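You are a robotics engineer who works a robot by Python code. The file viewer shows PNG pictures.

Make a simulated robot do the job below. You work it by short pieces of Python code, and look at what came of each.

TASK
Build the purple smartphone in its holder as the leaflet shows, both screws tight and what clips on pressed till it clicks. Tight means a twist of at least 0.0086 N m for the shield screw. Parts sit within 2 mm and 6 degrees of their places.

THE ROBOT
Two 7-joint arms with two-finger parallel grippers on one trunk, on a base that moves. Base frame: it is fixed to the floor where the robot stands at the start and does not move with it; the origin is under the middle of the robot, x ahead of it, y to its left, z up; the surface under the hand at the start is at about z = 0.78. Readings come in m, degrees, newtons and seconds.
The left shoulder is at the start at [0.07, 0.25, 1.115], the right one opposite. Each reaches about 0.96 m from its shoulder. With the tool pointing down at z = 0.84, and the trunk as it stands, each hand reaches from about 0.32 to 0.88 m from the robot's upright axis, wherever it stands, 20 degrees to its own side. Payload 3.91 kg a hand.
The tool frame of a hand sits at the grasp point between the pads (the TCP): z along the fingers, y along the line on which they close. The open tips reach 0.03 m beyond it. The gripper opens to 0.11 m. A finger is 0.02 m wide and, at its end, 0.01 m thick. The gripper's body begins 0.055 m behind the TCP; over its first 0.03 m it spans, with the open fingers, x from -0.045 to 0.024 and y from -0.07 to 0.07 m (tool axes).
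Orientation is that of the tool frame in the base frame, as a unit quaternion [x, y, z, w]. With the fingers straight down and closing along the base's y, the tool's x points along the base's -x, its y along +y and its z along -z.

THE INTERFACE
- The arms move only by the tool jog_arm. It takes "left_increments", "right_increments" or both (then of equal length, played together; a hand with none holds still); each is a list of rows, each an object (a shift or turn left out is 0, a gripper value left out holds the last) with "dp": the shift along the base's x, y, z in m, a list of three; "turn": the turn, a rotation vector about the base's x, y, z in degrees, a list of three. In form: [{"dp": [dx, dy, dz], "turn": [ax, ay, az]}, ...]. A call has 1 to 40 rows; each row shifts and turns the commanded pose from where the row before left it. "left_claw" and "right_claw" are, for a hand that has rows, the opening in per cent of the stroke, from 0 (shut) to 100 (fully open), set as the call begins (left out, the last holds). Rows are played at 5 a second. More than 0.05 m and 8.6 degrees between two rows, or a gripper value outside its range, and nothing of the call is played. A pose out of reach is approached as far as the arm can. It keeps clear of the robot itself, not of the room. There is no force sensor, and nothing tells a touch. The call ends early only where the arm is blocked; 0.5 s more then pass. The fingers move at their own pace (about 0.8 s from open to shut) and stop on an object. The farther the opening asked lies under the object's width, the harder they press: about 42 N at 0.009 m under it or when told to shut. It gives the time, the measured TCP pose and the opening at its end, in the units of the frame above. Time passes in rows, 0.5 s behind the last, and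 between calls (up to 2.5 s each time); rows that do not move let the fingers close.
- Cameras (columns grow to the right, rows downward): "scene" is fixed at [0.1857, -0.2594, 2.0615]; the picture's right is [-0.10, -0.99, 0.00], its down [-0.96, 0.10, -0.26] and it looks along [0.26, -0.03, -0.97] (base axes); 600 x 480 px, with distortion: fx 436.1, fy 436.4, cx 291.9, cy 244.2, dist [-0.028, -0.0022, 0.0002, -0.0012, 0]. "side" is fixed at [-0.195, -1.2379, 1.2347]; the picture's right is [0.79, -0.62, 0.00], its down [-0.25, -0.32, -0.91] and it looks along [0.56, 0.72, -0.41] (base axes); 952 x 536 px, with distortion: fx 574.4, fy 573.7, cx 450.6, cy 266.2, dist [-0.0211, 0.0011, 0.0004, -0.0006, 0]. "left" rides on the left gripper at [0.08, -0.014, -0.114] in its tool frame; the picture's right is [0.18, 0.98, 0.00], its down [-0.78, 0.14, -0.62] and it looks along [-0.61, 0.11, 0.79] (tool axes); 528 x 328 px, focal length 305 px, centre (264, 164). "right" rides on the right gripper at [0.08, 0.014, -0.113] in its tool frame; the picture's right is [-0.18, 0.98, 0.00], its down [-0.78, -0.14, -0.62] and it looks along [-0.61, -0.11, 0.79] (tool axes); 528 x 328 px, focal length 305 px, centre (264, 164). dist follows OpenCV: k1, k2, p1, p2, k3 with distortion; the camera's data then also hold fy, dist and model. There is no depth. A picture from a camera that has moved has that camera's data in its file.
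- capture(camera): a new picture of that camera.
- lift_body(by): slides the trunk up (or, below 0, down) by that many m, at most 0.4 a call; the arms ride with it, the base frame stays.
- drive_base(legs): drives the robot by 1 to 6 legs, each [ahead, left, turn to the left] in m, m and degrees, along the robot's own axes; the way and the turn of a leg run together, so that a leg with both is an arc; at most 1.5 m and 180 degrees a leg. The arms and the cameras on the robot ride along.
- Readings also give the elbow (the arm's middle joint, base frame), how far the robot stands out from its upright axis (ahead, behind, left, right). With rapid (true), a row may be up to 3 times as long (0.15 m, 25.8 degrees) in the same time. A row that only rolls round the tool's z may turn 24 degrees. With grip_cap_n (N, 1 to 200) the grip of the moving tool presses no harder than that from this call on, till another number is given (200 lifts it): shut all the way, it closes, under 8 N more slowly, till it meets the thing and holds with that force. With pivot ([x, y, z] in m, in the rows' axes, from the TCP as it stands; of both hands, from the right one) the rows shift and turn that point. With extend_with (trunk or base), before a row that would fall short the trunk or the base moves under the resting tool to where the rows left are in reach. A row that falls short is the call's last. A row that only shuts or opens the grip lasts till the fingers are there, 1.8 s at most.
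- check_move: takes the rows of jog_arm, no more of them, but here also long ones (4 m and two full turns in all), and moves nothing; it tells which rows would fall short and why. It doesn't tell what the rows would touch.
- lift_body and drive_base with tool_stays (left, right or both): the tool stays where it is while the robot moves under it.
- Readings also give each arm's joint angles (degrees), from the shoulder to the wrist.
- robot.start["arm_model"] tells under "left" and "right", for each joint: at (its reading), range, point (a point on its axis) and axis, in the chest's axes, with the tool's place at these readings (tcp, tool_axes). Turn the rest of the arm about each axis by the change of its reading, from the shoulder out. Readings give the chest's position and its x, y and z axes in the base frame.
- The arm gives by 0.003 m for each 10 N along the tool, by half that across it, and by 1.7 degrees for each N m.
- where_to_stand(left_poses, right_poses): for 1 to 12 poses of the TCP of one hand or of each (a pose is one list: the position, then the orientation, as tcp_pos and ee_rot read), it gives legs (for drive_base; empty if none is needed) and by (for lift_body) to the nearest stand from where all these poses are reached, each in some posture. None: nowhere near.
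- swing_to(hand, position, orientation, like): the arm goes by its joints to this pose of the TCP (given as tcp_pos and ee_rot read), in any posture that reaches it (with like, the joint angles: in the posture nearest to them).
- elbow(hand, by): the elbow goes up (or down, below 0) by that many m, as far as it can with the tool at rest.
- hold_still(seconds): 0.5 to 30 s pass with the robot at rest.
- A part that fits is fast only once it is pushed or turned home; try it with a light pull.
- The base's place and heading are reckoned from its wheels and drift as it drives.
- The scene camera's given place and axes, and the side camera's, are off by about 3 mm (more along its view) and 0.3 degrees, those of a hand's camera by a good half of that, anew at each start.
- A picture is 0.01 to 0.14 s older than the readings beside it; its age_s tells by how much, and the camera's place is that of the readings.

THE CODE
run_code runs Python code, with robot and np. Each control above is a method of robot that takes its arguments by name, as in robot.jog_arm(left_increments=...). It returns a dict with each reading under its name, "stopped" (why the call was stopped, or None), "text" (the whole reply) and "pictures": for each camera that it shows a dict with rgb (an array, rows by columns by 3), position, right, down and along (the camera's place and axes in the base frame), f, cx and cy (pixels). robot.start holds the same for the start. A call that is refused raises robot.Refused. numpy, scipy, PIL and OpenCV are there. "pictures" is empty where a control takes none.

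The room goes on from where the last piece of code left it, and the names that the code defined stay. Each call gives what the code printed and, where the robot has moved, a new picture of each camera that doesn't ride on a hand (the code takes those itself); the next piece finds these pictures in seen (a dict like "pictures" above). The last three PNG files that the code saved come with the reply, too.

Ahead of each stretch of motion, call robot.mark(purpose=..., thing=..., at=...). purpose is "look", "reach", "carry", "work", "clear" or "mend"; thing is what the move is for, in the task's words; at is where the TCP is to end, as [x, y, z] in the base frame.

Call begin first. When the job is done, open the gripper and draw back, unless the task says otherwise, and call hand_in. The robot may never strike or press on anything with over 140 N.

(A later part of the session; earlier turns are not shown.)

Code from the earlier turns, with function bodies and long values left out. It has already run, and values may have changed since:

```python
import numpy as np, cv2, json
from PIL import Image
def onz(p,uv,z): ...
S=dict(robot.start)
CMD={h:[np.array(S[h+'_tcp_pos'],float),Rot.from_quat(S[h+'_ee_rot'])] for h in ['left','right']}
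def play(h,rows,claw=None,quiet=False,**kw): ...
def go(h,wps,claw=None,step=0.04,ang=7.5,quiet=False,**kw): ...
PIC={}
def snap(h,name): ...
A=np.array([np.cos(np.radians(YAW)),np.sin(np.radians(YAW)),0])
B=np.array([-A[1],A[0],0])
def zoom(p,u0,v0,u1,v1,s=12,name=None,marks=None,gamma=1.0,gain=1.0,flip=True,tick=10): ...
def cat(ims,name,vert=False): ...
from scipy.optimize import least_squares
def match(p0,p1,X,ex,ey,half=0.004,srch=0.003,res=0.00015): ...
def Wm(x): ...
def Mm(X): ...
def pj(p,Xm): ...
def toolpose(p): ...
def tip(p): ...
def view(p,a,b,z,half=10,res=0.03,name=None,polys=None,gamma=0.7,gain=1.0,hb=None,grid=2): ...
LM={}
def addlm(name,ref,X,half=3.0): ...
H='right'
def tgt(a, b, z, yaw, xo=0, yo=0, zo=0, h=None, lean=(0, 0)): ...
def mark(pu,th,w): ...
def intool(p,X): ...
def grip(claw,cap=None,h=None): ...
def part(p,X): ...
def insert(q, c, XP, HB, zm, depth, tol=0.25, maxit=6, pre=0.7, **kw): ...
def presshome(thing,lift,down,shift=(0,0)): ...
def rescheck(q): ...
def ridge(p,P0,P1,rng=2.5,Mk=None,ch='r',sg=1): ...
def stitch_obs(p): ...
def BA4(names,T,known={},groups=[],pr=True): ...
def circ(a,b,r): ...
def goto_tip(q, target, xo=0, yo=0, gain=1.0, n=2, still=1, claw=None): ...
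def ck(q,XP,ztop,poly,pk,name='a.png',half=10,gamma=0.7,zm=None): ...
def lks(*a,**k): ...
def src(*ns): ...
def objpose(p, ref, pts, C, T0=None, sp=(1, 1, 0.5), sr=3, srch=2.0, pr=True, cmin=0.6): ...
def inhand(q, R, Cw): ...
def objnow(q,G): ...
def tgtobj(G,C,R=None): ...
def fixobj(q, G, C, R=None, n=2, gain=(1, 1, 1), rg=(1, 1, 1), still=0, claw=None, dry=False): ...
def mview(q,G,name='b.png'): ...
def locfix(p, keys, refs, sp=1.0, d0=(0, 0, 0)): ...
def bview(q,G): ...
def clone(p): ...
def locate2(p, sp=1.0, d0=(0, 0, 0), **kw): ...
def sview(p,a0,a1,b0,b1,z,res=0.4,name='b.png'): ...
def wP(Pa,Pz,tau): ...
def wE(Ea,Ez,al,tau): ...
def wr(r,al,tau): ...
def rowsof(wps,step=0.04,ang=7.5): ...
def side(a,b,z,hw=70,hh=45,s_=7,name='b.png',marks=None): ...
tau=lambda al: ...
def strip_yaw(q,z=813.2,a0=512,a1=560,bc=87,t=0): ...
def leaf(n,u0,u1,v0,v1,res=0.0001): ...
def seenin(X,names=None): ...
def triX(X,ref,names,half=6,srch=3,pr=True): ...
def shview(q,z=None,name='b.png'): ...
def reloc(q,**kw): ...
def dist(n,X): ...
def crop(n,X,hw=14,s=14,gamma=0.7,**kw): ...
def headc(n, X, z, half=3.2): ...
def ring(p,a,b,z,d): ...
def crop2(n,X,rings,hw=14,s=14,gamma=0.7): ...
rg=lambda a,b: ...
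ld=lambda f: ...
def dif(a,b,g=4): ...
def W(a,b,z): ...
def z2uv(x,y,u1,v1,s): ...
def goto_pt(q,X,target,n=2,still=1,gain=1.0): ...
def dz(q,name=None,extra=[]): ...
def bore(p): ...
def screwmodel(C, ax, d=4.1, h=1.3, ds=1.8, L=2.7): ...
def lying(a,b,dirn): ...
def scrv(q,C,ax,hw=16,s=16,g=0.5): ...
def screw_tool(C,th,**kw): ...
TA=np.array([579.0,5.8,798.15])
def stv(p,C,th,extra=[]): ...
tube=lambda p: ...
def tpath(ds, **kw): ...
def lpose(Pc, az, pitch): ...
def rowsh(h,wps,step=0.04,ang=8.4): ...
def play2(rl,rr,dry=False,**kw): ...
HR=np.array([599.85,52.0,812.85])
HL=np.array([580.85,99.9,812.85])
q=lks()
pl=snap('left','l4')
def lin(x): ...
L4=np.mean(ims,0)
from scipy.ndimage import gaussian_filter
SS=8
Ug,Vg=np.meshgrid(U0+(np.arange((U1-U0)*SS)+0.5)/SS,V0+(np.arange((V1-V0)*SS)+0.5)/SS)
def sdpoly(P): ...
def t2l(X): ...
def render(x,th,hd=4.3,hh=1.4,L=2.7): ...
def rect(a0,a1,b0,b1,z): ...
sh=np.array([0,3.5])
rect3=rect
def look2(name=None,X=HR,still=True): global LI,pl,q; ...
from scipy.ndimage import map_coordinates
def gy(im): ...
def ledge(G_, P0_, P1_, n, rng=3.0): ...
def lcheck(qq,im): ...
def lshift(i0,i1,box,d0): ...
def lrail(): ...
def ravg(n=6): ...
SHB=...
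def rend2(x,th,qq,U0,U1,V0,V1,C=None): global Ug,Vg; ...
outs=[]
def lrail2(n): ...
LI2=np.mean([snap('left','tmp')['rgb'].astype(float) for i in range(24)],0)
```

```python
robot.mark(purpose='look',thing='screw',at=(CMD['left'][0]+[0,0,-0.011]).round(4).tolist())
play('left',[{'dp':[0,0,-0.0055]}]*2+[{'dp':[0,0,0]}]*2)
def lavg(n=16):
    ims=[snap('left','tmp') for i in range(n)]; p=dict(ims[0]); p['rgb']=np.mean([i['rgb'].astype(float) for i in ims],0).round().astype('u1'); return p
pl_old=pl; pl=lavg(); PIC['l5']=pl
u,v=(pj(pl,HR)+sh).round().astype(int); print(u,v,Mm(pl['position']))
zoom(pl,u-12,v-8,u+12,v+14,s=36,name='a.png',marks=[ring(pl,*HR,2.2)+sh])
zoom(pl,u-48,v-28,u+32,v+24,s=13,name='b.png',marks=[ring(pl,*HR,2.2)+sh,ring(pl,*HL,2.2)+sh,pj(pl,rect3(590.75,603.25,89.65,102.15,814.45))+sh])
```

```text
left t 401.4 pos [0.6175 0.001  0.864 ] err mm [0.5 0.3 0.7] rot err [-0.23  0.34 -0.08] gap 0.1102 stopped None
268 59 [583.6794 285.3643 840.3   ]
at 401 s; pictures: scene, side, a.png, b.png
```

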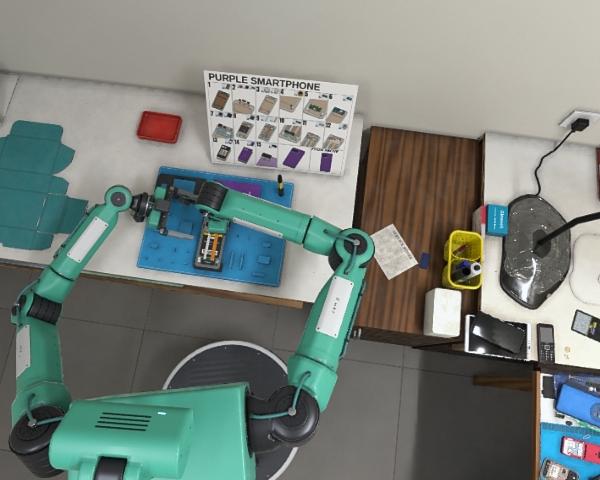

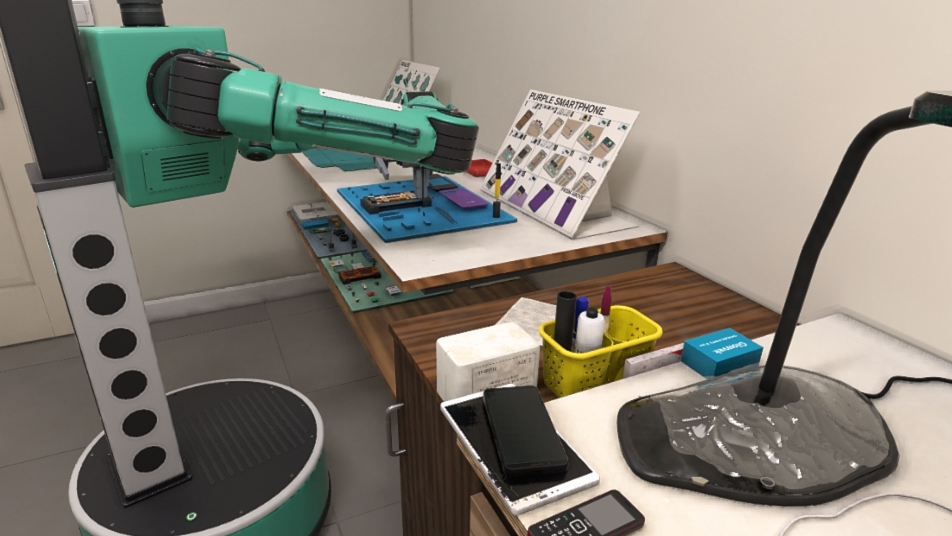

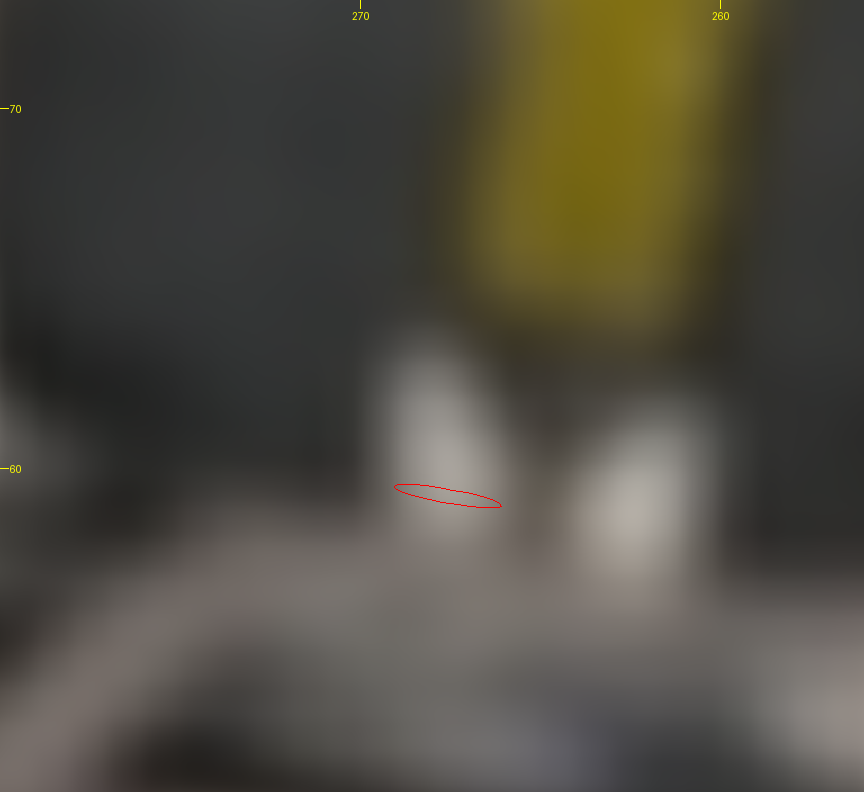

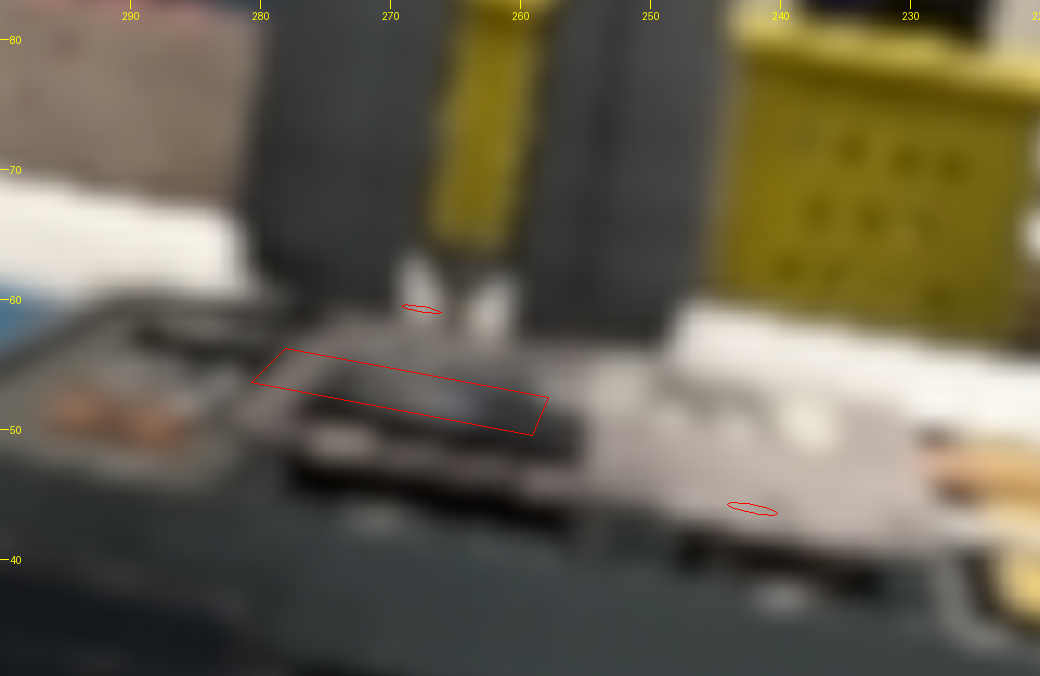

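```python
def rend3(x,th,qq,box,hd=4.3,hh=1.4,ps=0,p=None):
    global Ug,Vg
    U0,U1,V0,V1=box; p=p or pl
    Ug,Vg=np.meshgrid(U0+(np.arange((U1-U0)*SS)+0.5)/SS,V0+(np.arange((V1-V0)*SS)+0.5)/SS)
    du,dv,ys,zs,gap,cw,cy_,cp,cf,cs,cs2,e0,e1,sg,am,gm=x; uc=(U0+U1)/2
    st=lambda e,s=0.15:np.clip(0.5+(Vg-(e+s*(Ug-uc)))*SS/1.5,0,1)
    im=st(e0)*cy_+(1-st(e0))*cw
    x_,R_=toolpose(qq); f=lambda X: pj(p,Mm(x_+R_.apply(np.array(X)/1000)))+[du,dv]
    for s in (1,-1):
        m=sdpoly(f([[xx,s*yy,zz] for xx in (-9.5,9.5) for yy in (gap/2,13) for zz in (10,31)])); im=im*(1-m)+m*cf
    ax=np.array([-np.cos(np.radians(th)),np.sin(np.radians(ps)),np.sin(np.radians(th))]); C=np.array([8,ys,zs])
    r=screwmodel(C,ax,hd,hh,1.8,4.5); r0=screwmodel(C,ax,hd,hh,1.8,0)
    m=sdpoly(f(np.r_[r[2],r0[2]])); im=im*(1-m)+m*cs2
    m=sdpoly(f(np.r_[r[0],r[1]])); im=im*(1-m)+m*cs
    m=1-st(e1,0.17); im=im*(1-m)+m*cp
    im=(np.clip(im,1,300)/255)**gm
    im=gaussian_filter(im,abs(sg)*SS,mode='nearest'); im=im.reshape(V1-V0,SS,U1-U0,SS).mean((1,3)); im=im**(1/gm)*255
    return im+am*(im-gaussian_filter(im,1.3,mode='nearest'))
box=(254,276,52,72); ob=gy(pl['rgb'])[box[2]:box[3],box[0]:box[1]]; outs=[ob]
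for th in (50,60,70,80,90):
    x0=np.array([-2.5,3.3,0,27,5.6,225,95,110,55,55,80,63.5,57,0.95,0.68,2.3]); sd=np.array([9,.01,.5,3,.5,10,15,15,20,15,30,1.5,1.5,.1,.2,.3])
    o=least_squares(lambda x:np.r_[(rend3(x,th,q,box)-ob)[4:17,4:18].ravel()/4,(x-x0)/sd],x0,x_scale=np.maximum(sd,.1),max_nfev=40)
    print(th,round(o.cost,1),o.x.round(2)); outs.append(rend3(o.x,th,q,box))
print(pj(pl,HR)+[-2.5,3.3])
cat([Image.fromarray(np.clip(a_*1.3,0,255).astype('u1')[::-1,::-1]).resize((220,200),Image.BICUBIC).convert('RGB') for a_ in outs],'a.png')
for v in range(68,54,-1): print(v,gy(pl['rgb'])[v,258:272].round().astype(int))
```

```text
50 262.2 [ -2.16   3.3    0.01  26.69   5.51 185.41  89.81 110.5   50.92  63.15  45.31  62.68  57.99   1.08   0.76   2.1 ]
60 252.6 [ -2.16   3.3    0.01  26.69   5.59 183.23  89.2  110.96  50.68  61.08  50.35  62.68  57.96   1.06   0.68   2.02]
70 242.5 [ -2.16   3.3    0.01  26.71   5.64 196.4   90.16 111.07  49.79  56.36  41.94  62.79  58.04   1.13   0.62   1.6 ]
80 239.0 [ -2.16   3.3    0.02  26.74   5.71 199.49  89.7  111.6   49.55  50.61  43.91  62.83  58.03   1.16   0.61   1.39]
90 241.4 [ -2.16   3.3    0.02  26.76   5.69 206.8   89.86 111.87  49.37  38.62  36.55  62.82  58.     1.24   0.69   1.25]
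[265.0612  59.0205]
68 [ 55  54  67  90 100  99  96  97  89  68  55  54  54  53]
67 [54 53 61 82 97 96 94 96 91 70 54 55 54 54]
66 [53 51 53 74 93 95 92 93 89 69 55 55 55 53]
65 [54 52 50 69 88 90 85 83 78 63 56 55 53 52]
64 [53 51 47 59 75 75 69 64 60 61 67 61 53 51]
63 [51 49 46 53 63 64 61 55 57 80 98 81 57 52]
62 [ 48  49  57  74  79  71  65  60  72 111 131 102  61  49]
61 [ 48  52  73 106 119  99  74  68  95 138 150 111  62  47]
60 [ 47  51  78 126 154 137 101  85 115 156 157 114  64  48]
59 [ 46  48  75 130 170 163 124  95 116 149 147 111  76  67]
58 [ 47  49  71 121 159 158 127 100 110 128 128 114 101  96]
57 [ 65  67  80 111 138 140 123 111 114 119 117 114 114 113]
56 [ 94  93  97 110 122 123 119 115 117 118 112 108 112 113]
55 [112 106 100 101 105 107 106 105 109 113 111 106 105 100]
at 401 s; pictures: a.png
```

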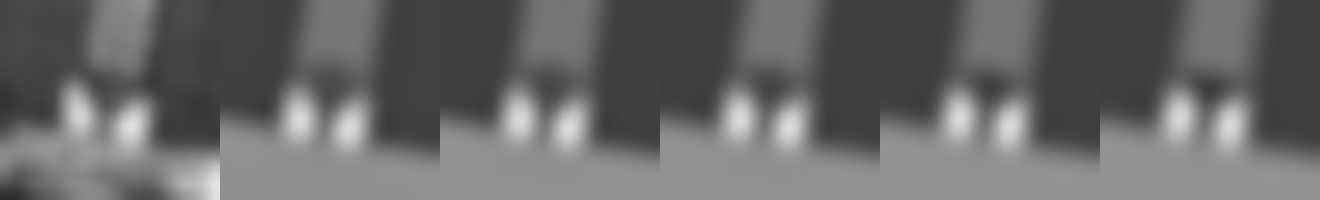

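```python
ns=seenin([625,-40,792]); print(ns[-40:])
def best(X,k=4):
    ns=seenin(X); d=[np.linalg.norm(Mm(PIC[n]['position'])-X) for n in ns]; return [(ns[i],round(d[i])) for i in np.argsort(d)[:k]]
print(best([625,-40,792],12),best([625,-80,792],12),best(TA,12))
n1=best([625,-55,792],1)[0][0]
view(PIC[n1],625,-55,792,half=18,hb=70,res=0.12,name='a.png',grid=10)
Image.fromarray(PIC[n1]['rgb']).resize((1056,656),Image.BICUBIC).save('b.png')
```

```text
['p2', 'p3', 'p4', 'p5', 'p6', 'p7', 'p8', 'p9', 'p10', 'p11', 'p14', 'p15', 'p16', 'p17', 'p18', 'p19', 'p80', 'p81', 'p82', 'p83', 'p84', 'p85', 'p86', 'p109', 'p110', 'p111', 'p112', 'p163', 'p164', 'p165', 'p166', 'p173', 'p186', 'p193', 'p196', 'p197', 'p198', 'p199', 'p200', 'p201']
[('e2', 181), ('e1', 184), ('M1', 190), ('p10', 200), ('p3', 200), ('p9', 200), ('p8', 200), ('p11', 200), ('p2', 201), ('p4', 201), ('p5', 201), ('p6', 201)] [('p89', 159), ('p88', 159), ('p87', 164), ('s2', 167), ('s1', 169), ('M4', 176), ('M4b', 176), ('e2', 190), ('e1', 193), ('M1', 209), ('p186', 236), ('p16', 242)] [('p120', 147), ('p121', 147), ('p119', 151), ('p169', 161), ('p168', 161), ('p167', 167), ('p122', 168), ('p111', 171), ('p172', 173), ('p109', 174), ('p16', 177), ('p17', 177)]
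at 401 s; pictures: a.png, b.png
```

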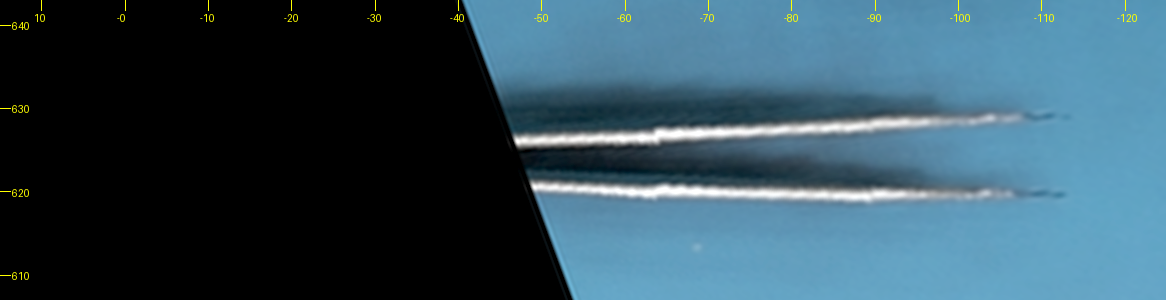

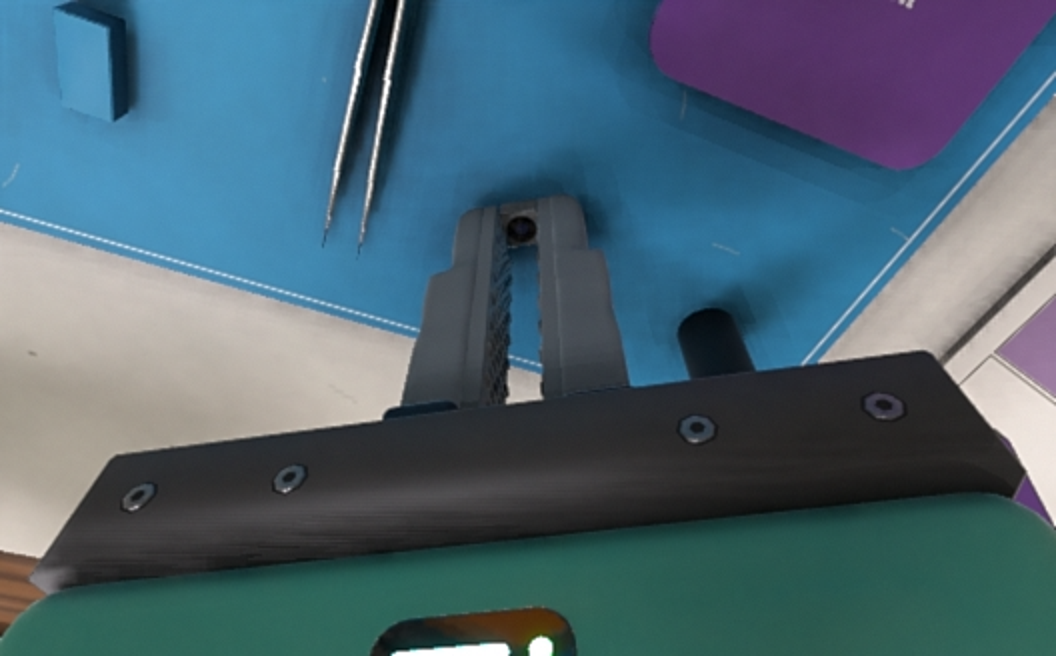

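```python
print({k:LM[k][0] for k in ('tw1','tw2')})
for n in ('e2','e1','M1','p10','p3','p109','p111','p165','p166','p198','p199','p200','p201','p16'): print(n,Mm(PIC[n]['position']).round(0))
cat([view(PIC[n],624,-50,795,half=11,hb=65,res=0.11,grid=10) for n in ('e2','p10','p109','p111','p198','p200')],'a.png',vert=True)
```

```text
{'tw1': array([ 628.7, -110. ,  788.9]), 'tw2': array([ 619. , -110. ,  788.9])}
e2 [736. -18. 933.]
e1 [735. -20. 938.]
M1 [601.  34. 965.]
p10 [689.  59. 954.]
p3 [689.  59. 954.]
p109 [525.  86. 943.]
p111 [525.  85. 939.]
p165 [509.  91. 954.]
p166 [510.  92. 955.]
p198 [561.  83. 941.]
p199 [563.  82. 942.]
p200 [564.  82. 942.]
p201 [564.  81. 941.]
p16 [539.  77. 955.]
at 401 s; pictures: a.png
```

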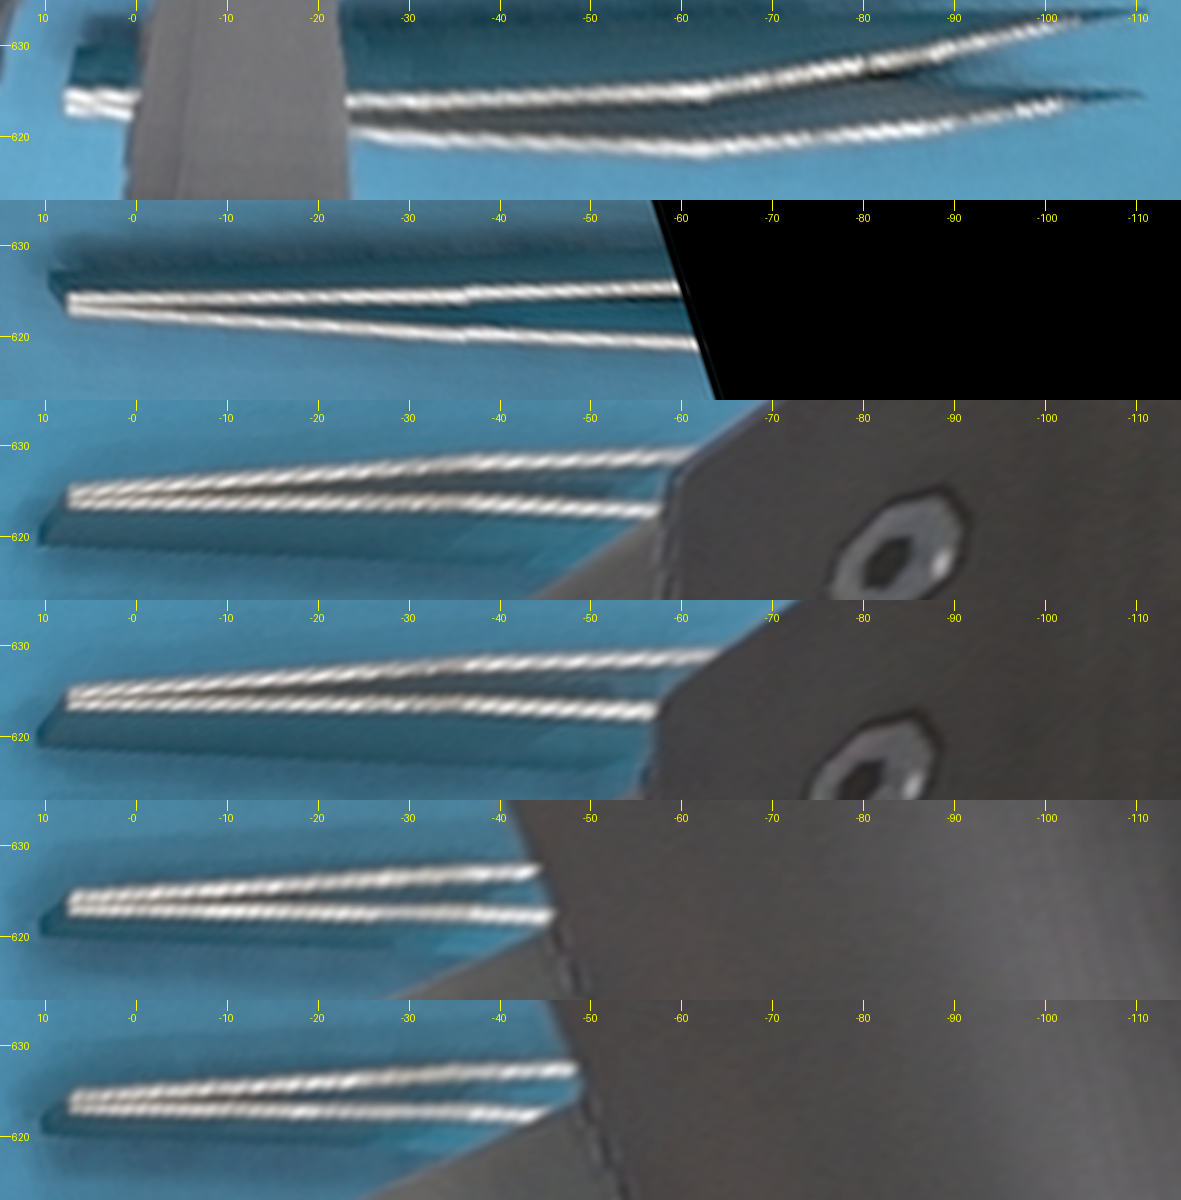

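```python
TW=np.array([623.9,-29.0,797.65])
w=tgt(TW[0],TW[1],TW[2]+1.0,-90,xo=8.0)
mark('mend','screw',w)
tpath([(0.3,0,1.3),(0,0,1.3),(0,0,0)])
q=lks(); pl=lavg(); PIC['l6']=pl
print(S['right_finger_gap'])
cat([zoom(pl,253,51,277,75,s=21,gamma=0.8),zoom(ravg(),247,96,271,120,s=21,flip=False,gamma=0.7,gain=1.3,marks=[ring(q,*HR,2.2)])],'a.png')
print([(k,np.round((Mm(onz(q,pj(q,Mm(match(PIC[ref],q,Wm(X),-B,-A,hf/1000,0.002,0.0001)[0])),X[2]/1000))-X)[:2],2)) for k,(X,ref,hf) in SHB.items()])
```

```text
p214 tip [600.51  43.92 815.16] yaw,lean [-85.93  -0.24  -0.86] slack [-0.01  0.45  0.22] lm 18 edges 28 res 0.36
0.0041
Traceback (most recent call last):
  File "code311", line 8, in <module>
    print([(k,np.round((Mm(onz(q,pj(q,Mm(match(PIC[ref],q,Wm(X),-B,-A,hf/1000,0.002,0.0001)[0])),X[2]/1000))-X)[:2],2)) for k,(X,ref,hf) in SHB.items()])
                                      ~~^^^^^^^^^^^^^^^^^^^^^^^^^^^^^^^^^^^^^^^^^^^^^^^^^^^^^^^
  File "code21", line 5, in Mm
    def Mm(X): return np.array(X,float)@MB.T*1000
                      ~~~~~~~~~~~~~~~~~^~~~~
ValueError: matmul: Input operand 0 does not have enough dimensions (has 0, gufunc core with signature (n?,k),(k,m?)->(n?,m?) requires 1)
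at 403 s; pictures: scene, side, a.png
```

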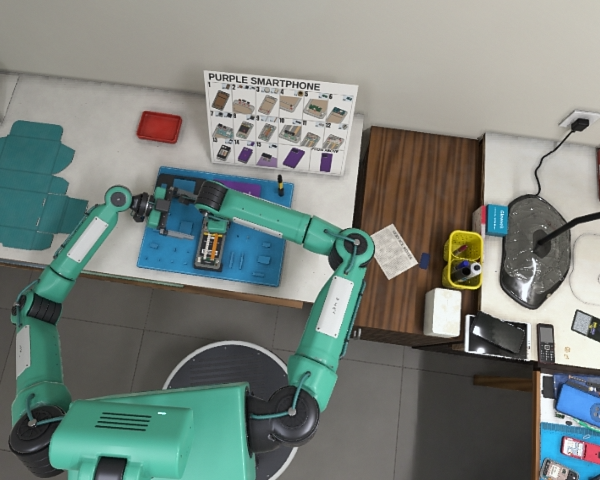

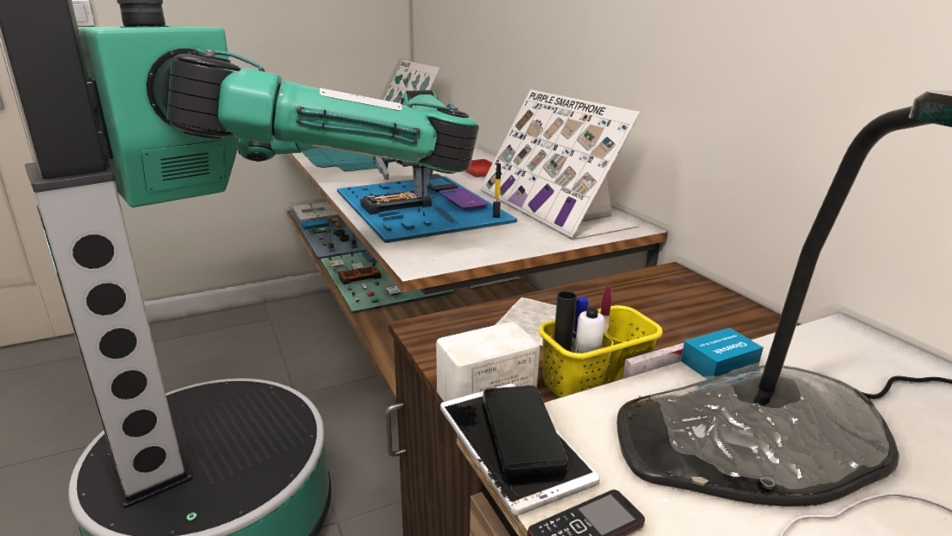

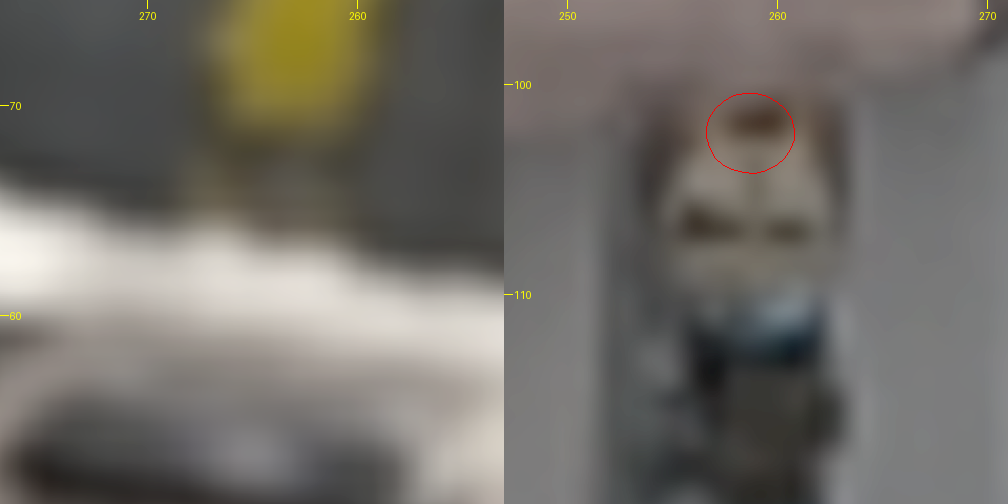

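```python
def blades(p,b,z,hw=4.0,a0=623.9):
    as_=np.arange(a0-5,a0+5,0.02); bs=np.arange(b-hw,b+hw,0.2); Aa,Bb=np.meshgrid(as_,bs)
    uv=pj(p,np.stack([Aa,Bb,np.full(Aa.shape,z)],-1)); pr=map_coordinates(p['rgb'][...,0].astype(float),[uv[...,1]-0.5,uv[...,0]-0.5],order=3).mean(0)
    from scipy.signal import find_peaks
    pk,_=find_peaks(pr,prominence=20); pk=np.sort(pk[np.argsort(-pr[pk])[:2]]); out=[]
    for k in pk:
        m=(np.abs(as_-as_[k])<1.0); ww=np.clip(pr-0.5*(pr[k]+np.percentile(pr,20)),0,None)*m; out+=[(ww*as_).sum()/ww.sum(),(ww>0).sum()*0.02]
    return np.array(out)
for b in (-15,-22,-29,-34,-40,-48):
    rows=[]
    for n in ('p10','p3','p5','p109','p111','p198','p200'):
        p=PIC[n]
        if b<-42 and n in('p198','p200'): continue
        o=blades(p,b,797.5,2.5); c=Mm(p['position'])
        if len(o)==4: rows.append(((o[0]+o[2])/2,o[2]-o[0],(o[1]+o[3])/2,((o[0]+o[2])/2-c[0])/(c[2]-797.5)))
    rows=np.array(rows); k=np.polyfit(rows[:,3],rows[:,0],1)
    print(b,'centre',k[1].round(2),'top z',(797.5+k[0]).round(2),'spacing',rows[:,1].mean().round(2),'width',rows[:,2].mean().round(2),(np.polyval(k,rows[:,3])-rows[:,0]).round(2))
w=tgt(TW[0],TW[1],805.0,-90,xo=8.0,lean=(0,-2))
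w1=tgt(603,42,821,-87,xo=8.0); w2=tgt(619,-12,818,-89.5,xo=8.0,lean=(0,-1.5))
go(H,[w1+(0.008,),w2+(0.02,),w+(0.01,)])
q=lks()
Image.fromarray(q['rgb']).resize((1056,656),Image.BICUBIC).save('a.png')
zoom(ravg(),235,60,285,125,s=14,flip=False,gamma=0.7,name='b.png')
```

```text
-15 centre 623.64 top z 797.54 spacing 2.83 width 1.3 [-0.   -0.08  0.07 -0.13  0.06  0.1  -0.02]
-22 centre 623.64 top z 797.95 spacing 3.37 width 1.33 [-0.01 -0.08  0.09 -0.12  0.09  0.09 -0.05]
-29 centre 623.63 top z 798.47 spacing 3.88 width 1.37 [ 0.   -0.07  0.09 -0.1   0.15  0.05 -0.12]
-34 centre 623.66 top z 798.71 spacing 4.26 width 1.43 [ 0.   -0.08  0.09 -0.1   0.13  0.08 -0.12]
-40 centre 623.7 top z 798.56 spacing 4.72 width 1.31 [-0.01 -0.08  0.1  -0.11  0.12  0.08 -0.09]
-48 centre 623.64 top z 798.6 spacing 5.31 width 1.27 [-0.01 -0.08  0.1  -0.11  0.11]
right t 404.7 pos [ 0.5978 -0.1832  0.8344] err mm [ 0.8 -1.7  1.6] rot err [-0.25  0.27 -0.26] gap 0.0041 stopped None
  p215 tip [624.   -36.8  805.14] yaw,lean [-90.07   0.    -2.05] slack [ 0.1   0.2  -0.14] lm 4 edges 0 res 0.71
at 405 s; pictures: scene, side, a.png, b.png
```

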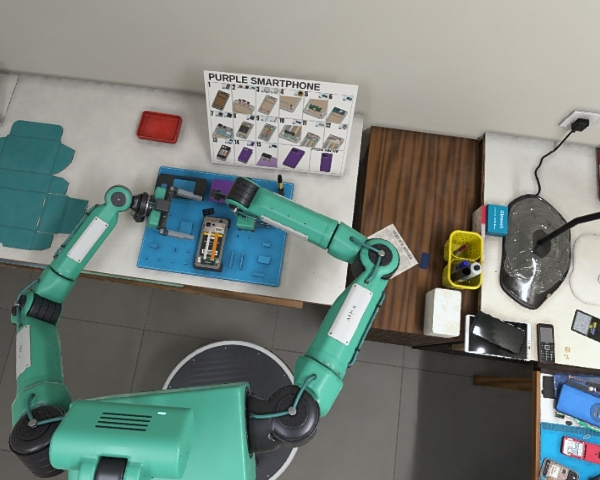

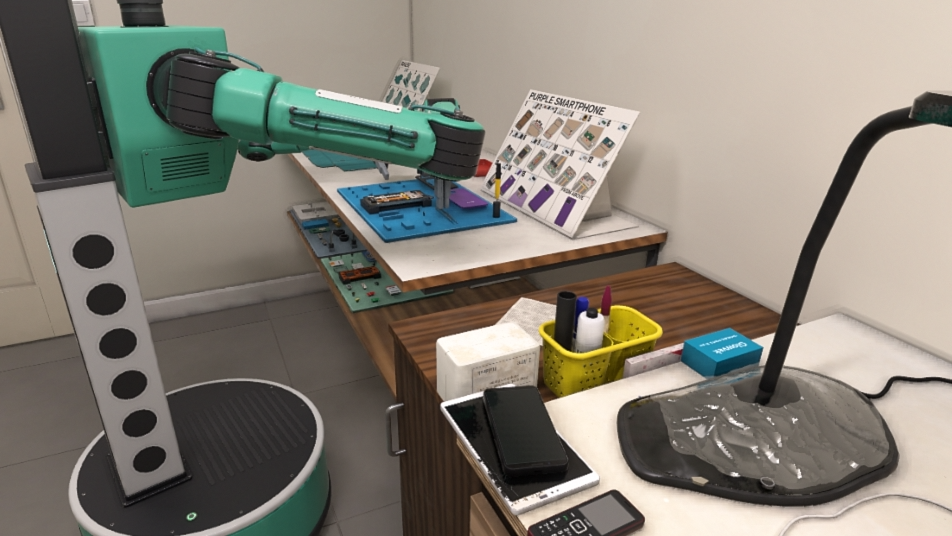

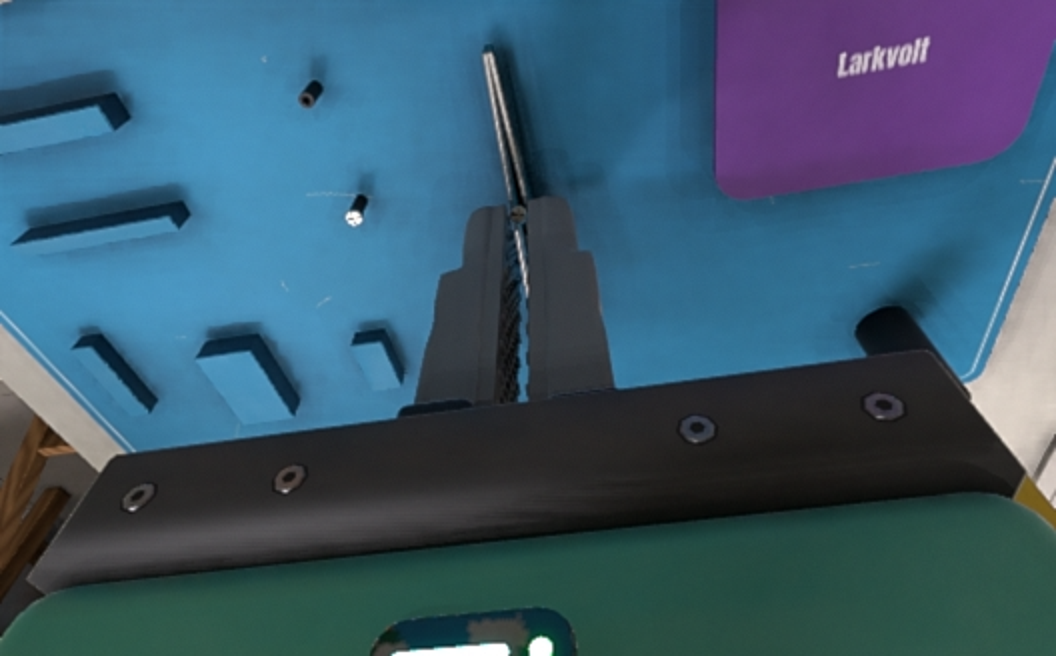

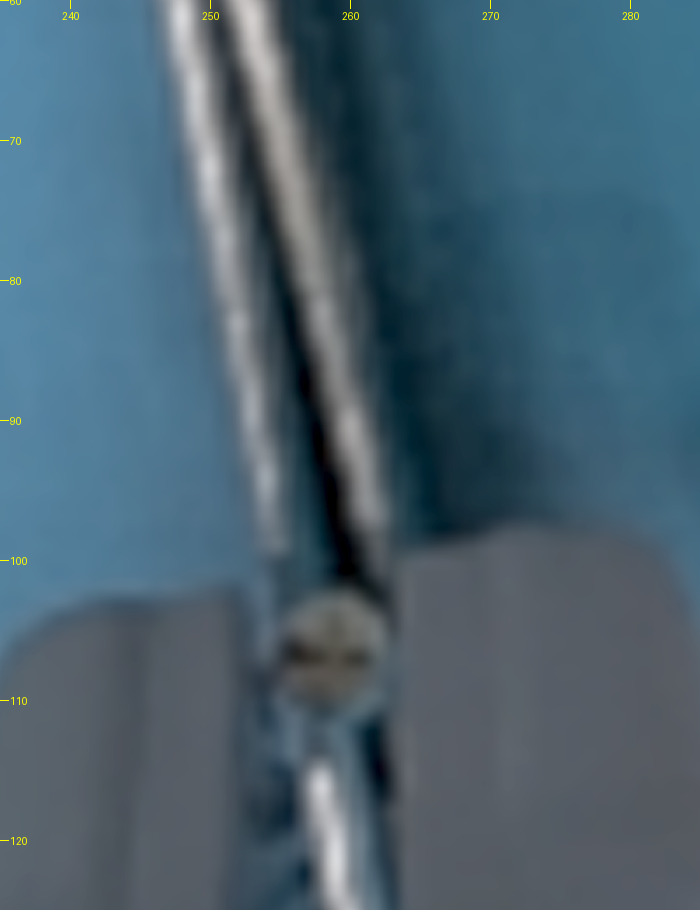

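```python
print([(k,np.round(X,1),np.round((Mm(onz(q,uv,X[2]/1000))-X)[:2],2)) for k,X,uv,c in q['lo']])
print({k:(np.round(v[0],1),v[1]) for k,v in LM.items() if v[0][1]<30})
reloc(q,sp=2.0,sr=(0.5,0.5,0.3))
print([(k,np.round(X,1),np.round((Mm(onz(q,uv,X[2]/1000))-X)[:2],2)) for k,X,uv,c in q['lo']])
for b in (-8,-15,-21):
    z=np.interp(-b,[-7,35],[796,798.7]); o=blades(q,b,z,2.5); print(b,o.round(2),intool(q,[(o[0]+o[2])/2,b,z]).round(2))
view(q,590,-25,798,half=80,hb=50,res=0.16,name='a.png',grid=10)
```

```text
[('scr2', array([553.6, -58.8, 788.9]), array([-0.03,  0.42])), ('scr3', array([569.6, -22.4, 788.9]), array([-0.79, -0.01])), ('lark', array([712. ,  -8.6, 800.5]), array([-0.01, -0.02])), ('blk_18', array([568.2, -73.3, 794.8]), array([ 0.46, -0.18]))]
{'scr2': (array([553.6, -58.8, 788.9]), 'M2'), 'scr3': (array([569.6, -22.4, 788.9]), 'M2'), 'lark': (array([712. ,  -8.6, 800.5]), 'M3'), 'sA': (array([723.5, -76.8, 788.9]), 'p87'), 'tw1': (array([ 628.7, -110. ,  788.9]), 'p87'), 'tw2': (array([ 619. , -110. ,  788.9]), 'p87'), 'sB': (array([693. , -46. , 788.9]), 'p87'), 'blk_18': (array([568.2, -73.3, 794.8]), 'p119')}
 located: shift [ 0.48  0.23 -0.31] rot [-1.09  0.16 -0.28] sd [0.35 0.17 0.27] lm ['scr2', 'scr3', 'lark', 'blk_18'] edges 0 med res 0.5
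  tip [624.38 -36.77 804.97] lean [-90.28  -0.17  -3.08] slack [ 0.48  0.23 -0.31]
[('scr2', array([553.6, -58.8, 788.9]), array([0.01, 0.11])), ('scr3', array([569.6, -22.4, 788.9]), array([-0.24,  0.04])), ('lark', array([712. ,  -8.6, 800.5]), array([-0.01, -0.03])), ('blk_18', array([568.2, -73.3, 794.8]), array([ 0.34, -0.66]))]
-8 [623.19   1.2  625.5    1.16] [29.16 -0.15 36.45]
-15 [622.95   1.18 625.78   1.2 ] [22.14 -0.1  36.37]
-21 [622.69   1.26 625.98   1.2 ] [16.13 -0.1  36.31]
at 405 s; pictures: a.png
```

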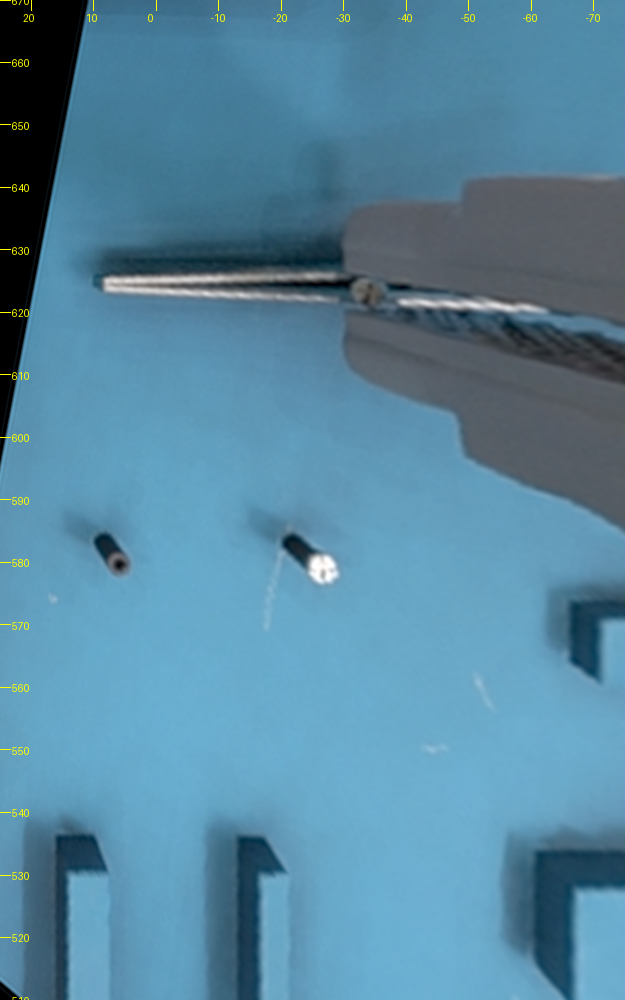

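```python
def bp(p,X,z): return Mm(onz(p,pj(p,np.array(X,float)),z/1000))
for k,X,hf in (('tA',(579.8,5.8,798.15),2.5),('tB',(579.0,-26.5,799.5),3.0),('tw0',(624.3,7.5,796.0),3.0),('rc1',(530.8,12,798.0),3.0),('rc2',(530.8,-19,798.0),3.0),('scr5',(558,-52.5,788.9),4.0)):
    addlm(k,q['name'],bp(q,X,X[2]),hf)
OLD={k:LM.pop(k) for k in ('scr3','blk_18')}
a_=(blades(q,-21,797.95,2.5)[[0,2]]).mean(); TW=np.array([a_,-29.0,798.45]); print(TW)
d=goto_tip(q,[TW[0]+0.1,TW[1],799.4],xo=8.0,n=3); print(d)
def slot():
    global q
    q=lks(sp=1.0,d0=SL); 
    ys=[]
    for b in (-12,-18,-23):
        z=np.interp(-b,[-7,35],[796,798.7]); o=blades(q,b,z,2.0,a0=TW[0]); ys.append(intool(q,[(o[0]+o[2])/2,b,z]))
    print('  slot in tool',np.round(ys,2).tolist(),'screw point',part(q,[8,0,30]).round(2),'gap',S['right_finger_gap'])
    zoom(ravg(),240,80,280,122,s=18,flip=False,gamma=0.7,name='a.png')
SL=(0.4,0.2,-0.3); slot()
```

```text
[624.3543 -29.     798.45  ]
[ 0.0367 -0.221  -5.1394]
  p216 tip [624.33 -36.99 800.06] yaw,lean [-90.2   -0.05  -2.89] slack [ 0.39  0.22 -0.08] lm 8 edges 0 res 0.25
  slot in tool [[25.1, -0.09, 31.57], [19.09, -0.04, 31.49], [14.08, -0.05, 31.42]] screw point [624.36 -29.   799.66] gap 0.0041
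at 407 s; pictures: scene, side, a.png
```

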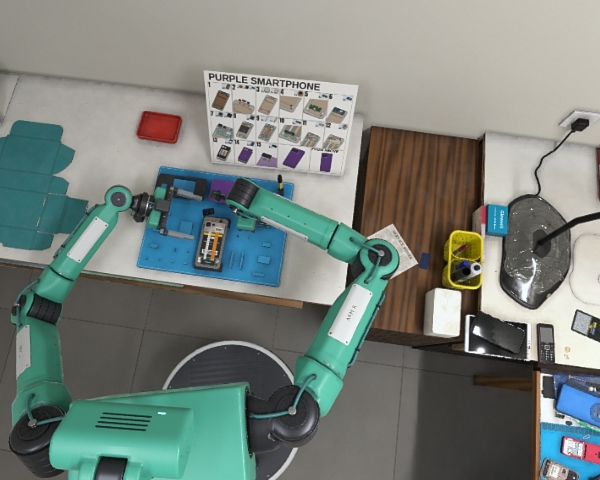

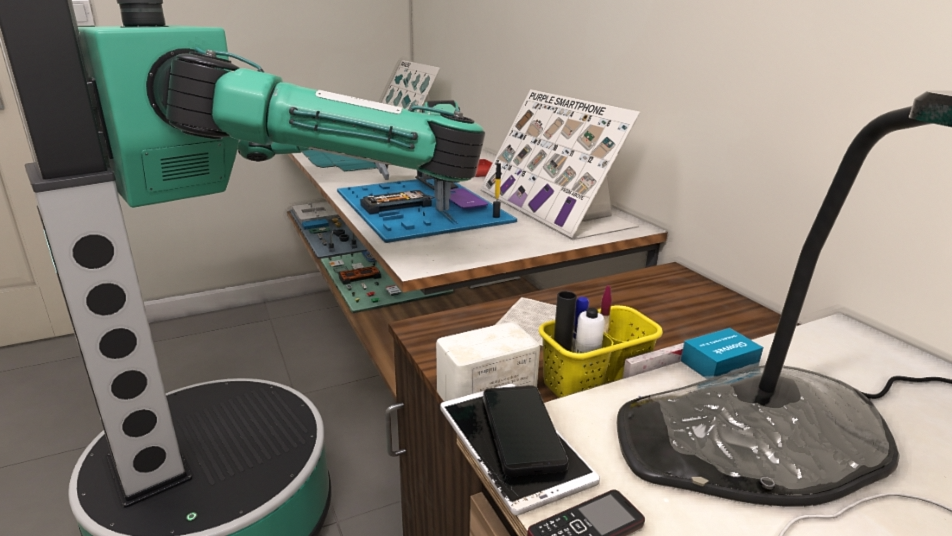

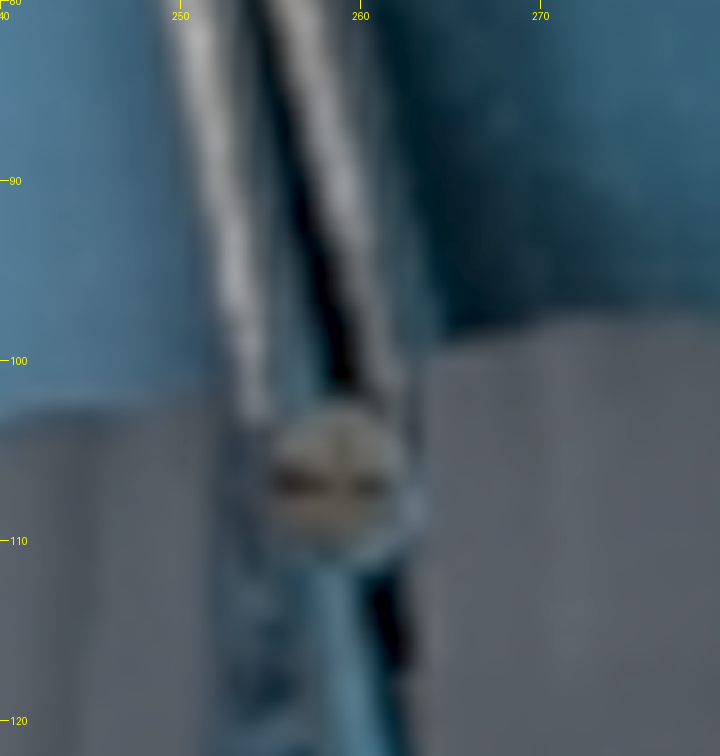

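```python
tpath([(0,0.05,-0.45),(0,0,-0.45),(0,0,0)])
slot()
```

```text
p217 tip [624.33 -37.11 799.11] yaw,lean [-90.23  -0.14  -2.86] slack [ 0.35  0.1  -0.13] lm 7 edges 0 res 0.34
  slot in tool [[25.17, -0.07, 30.63], [19.16, -0.03, 30.55], [14.15, -0.04, 30.48]] screw point [624.36 -29.12 798.71] gap 0.0041
at 408 s; pictures: scene, side, a.png
```

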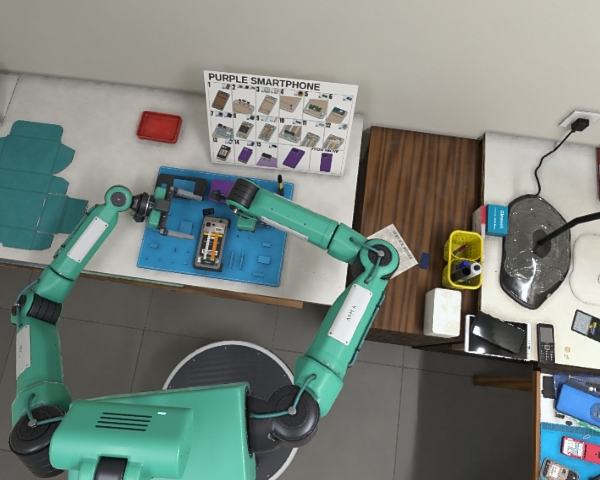

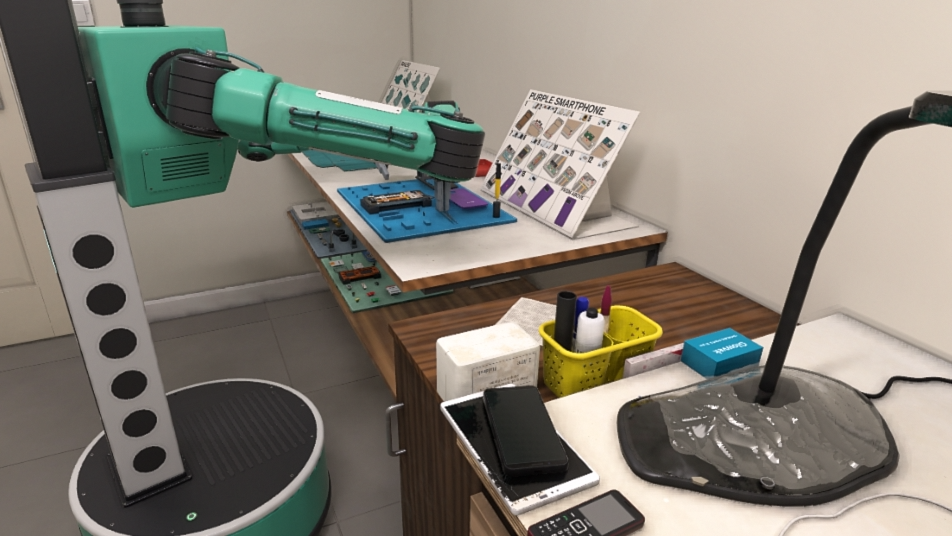

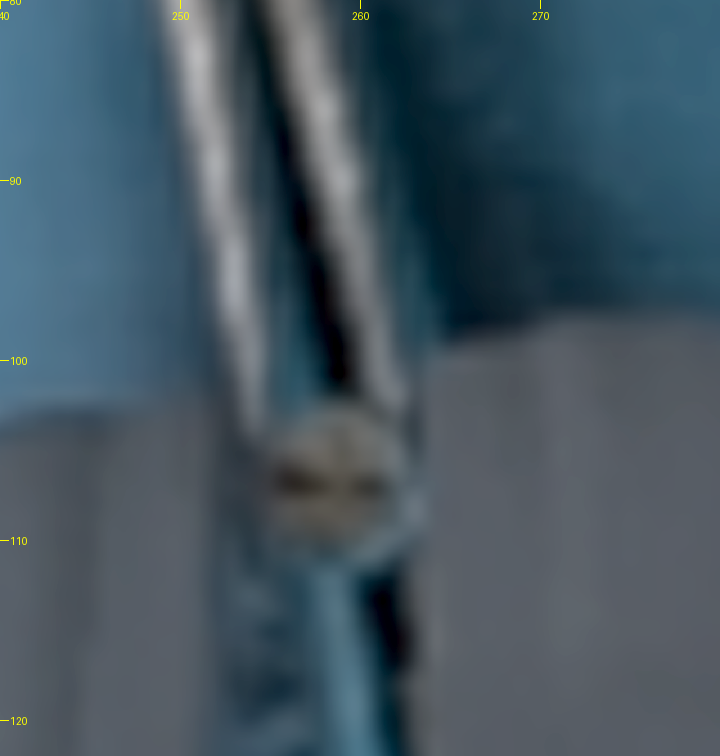

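```python
grip(7.0,5)
slot()
Image.fromarray(q['rgb']).resize((1056,656),Image.BICUBIC).save('b.png')
```

```text
gap 0.0087 t 408.4
  p218 tip [624.31 -37.29 799.02] yaw,lean [-90.2   -0.14  -2.7 ] slack [ 0.33 -0.08 -0.22] lm 7 edges 0 res 0.35
  slot in tool [[25.35, -0.05, 30.6], [19.34, -0.01, 30.5], [14.33, -0.01, 30.41]] screw point [624.34 -29.3  798.64] gap 0.0087
at 409 s; pictures: scene, side, a.png, b.png
```

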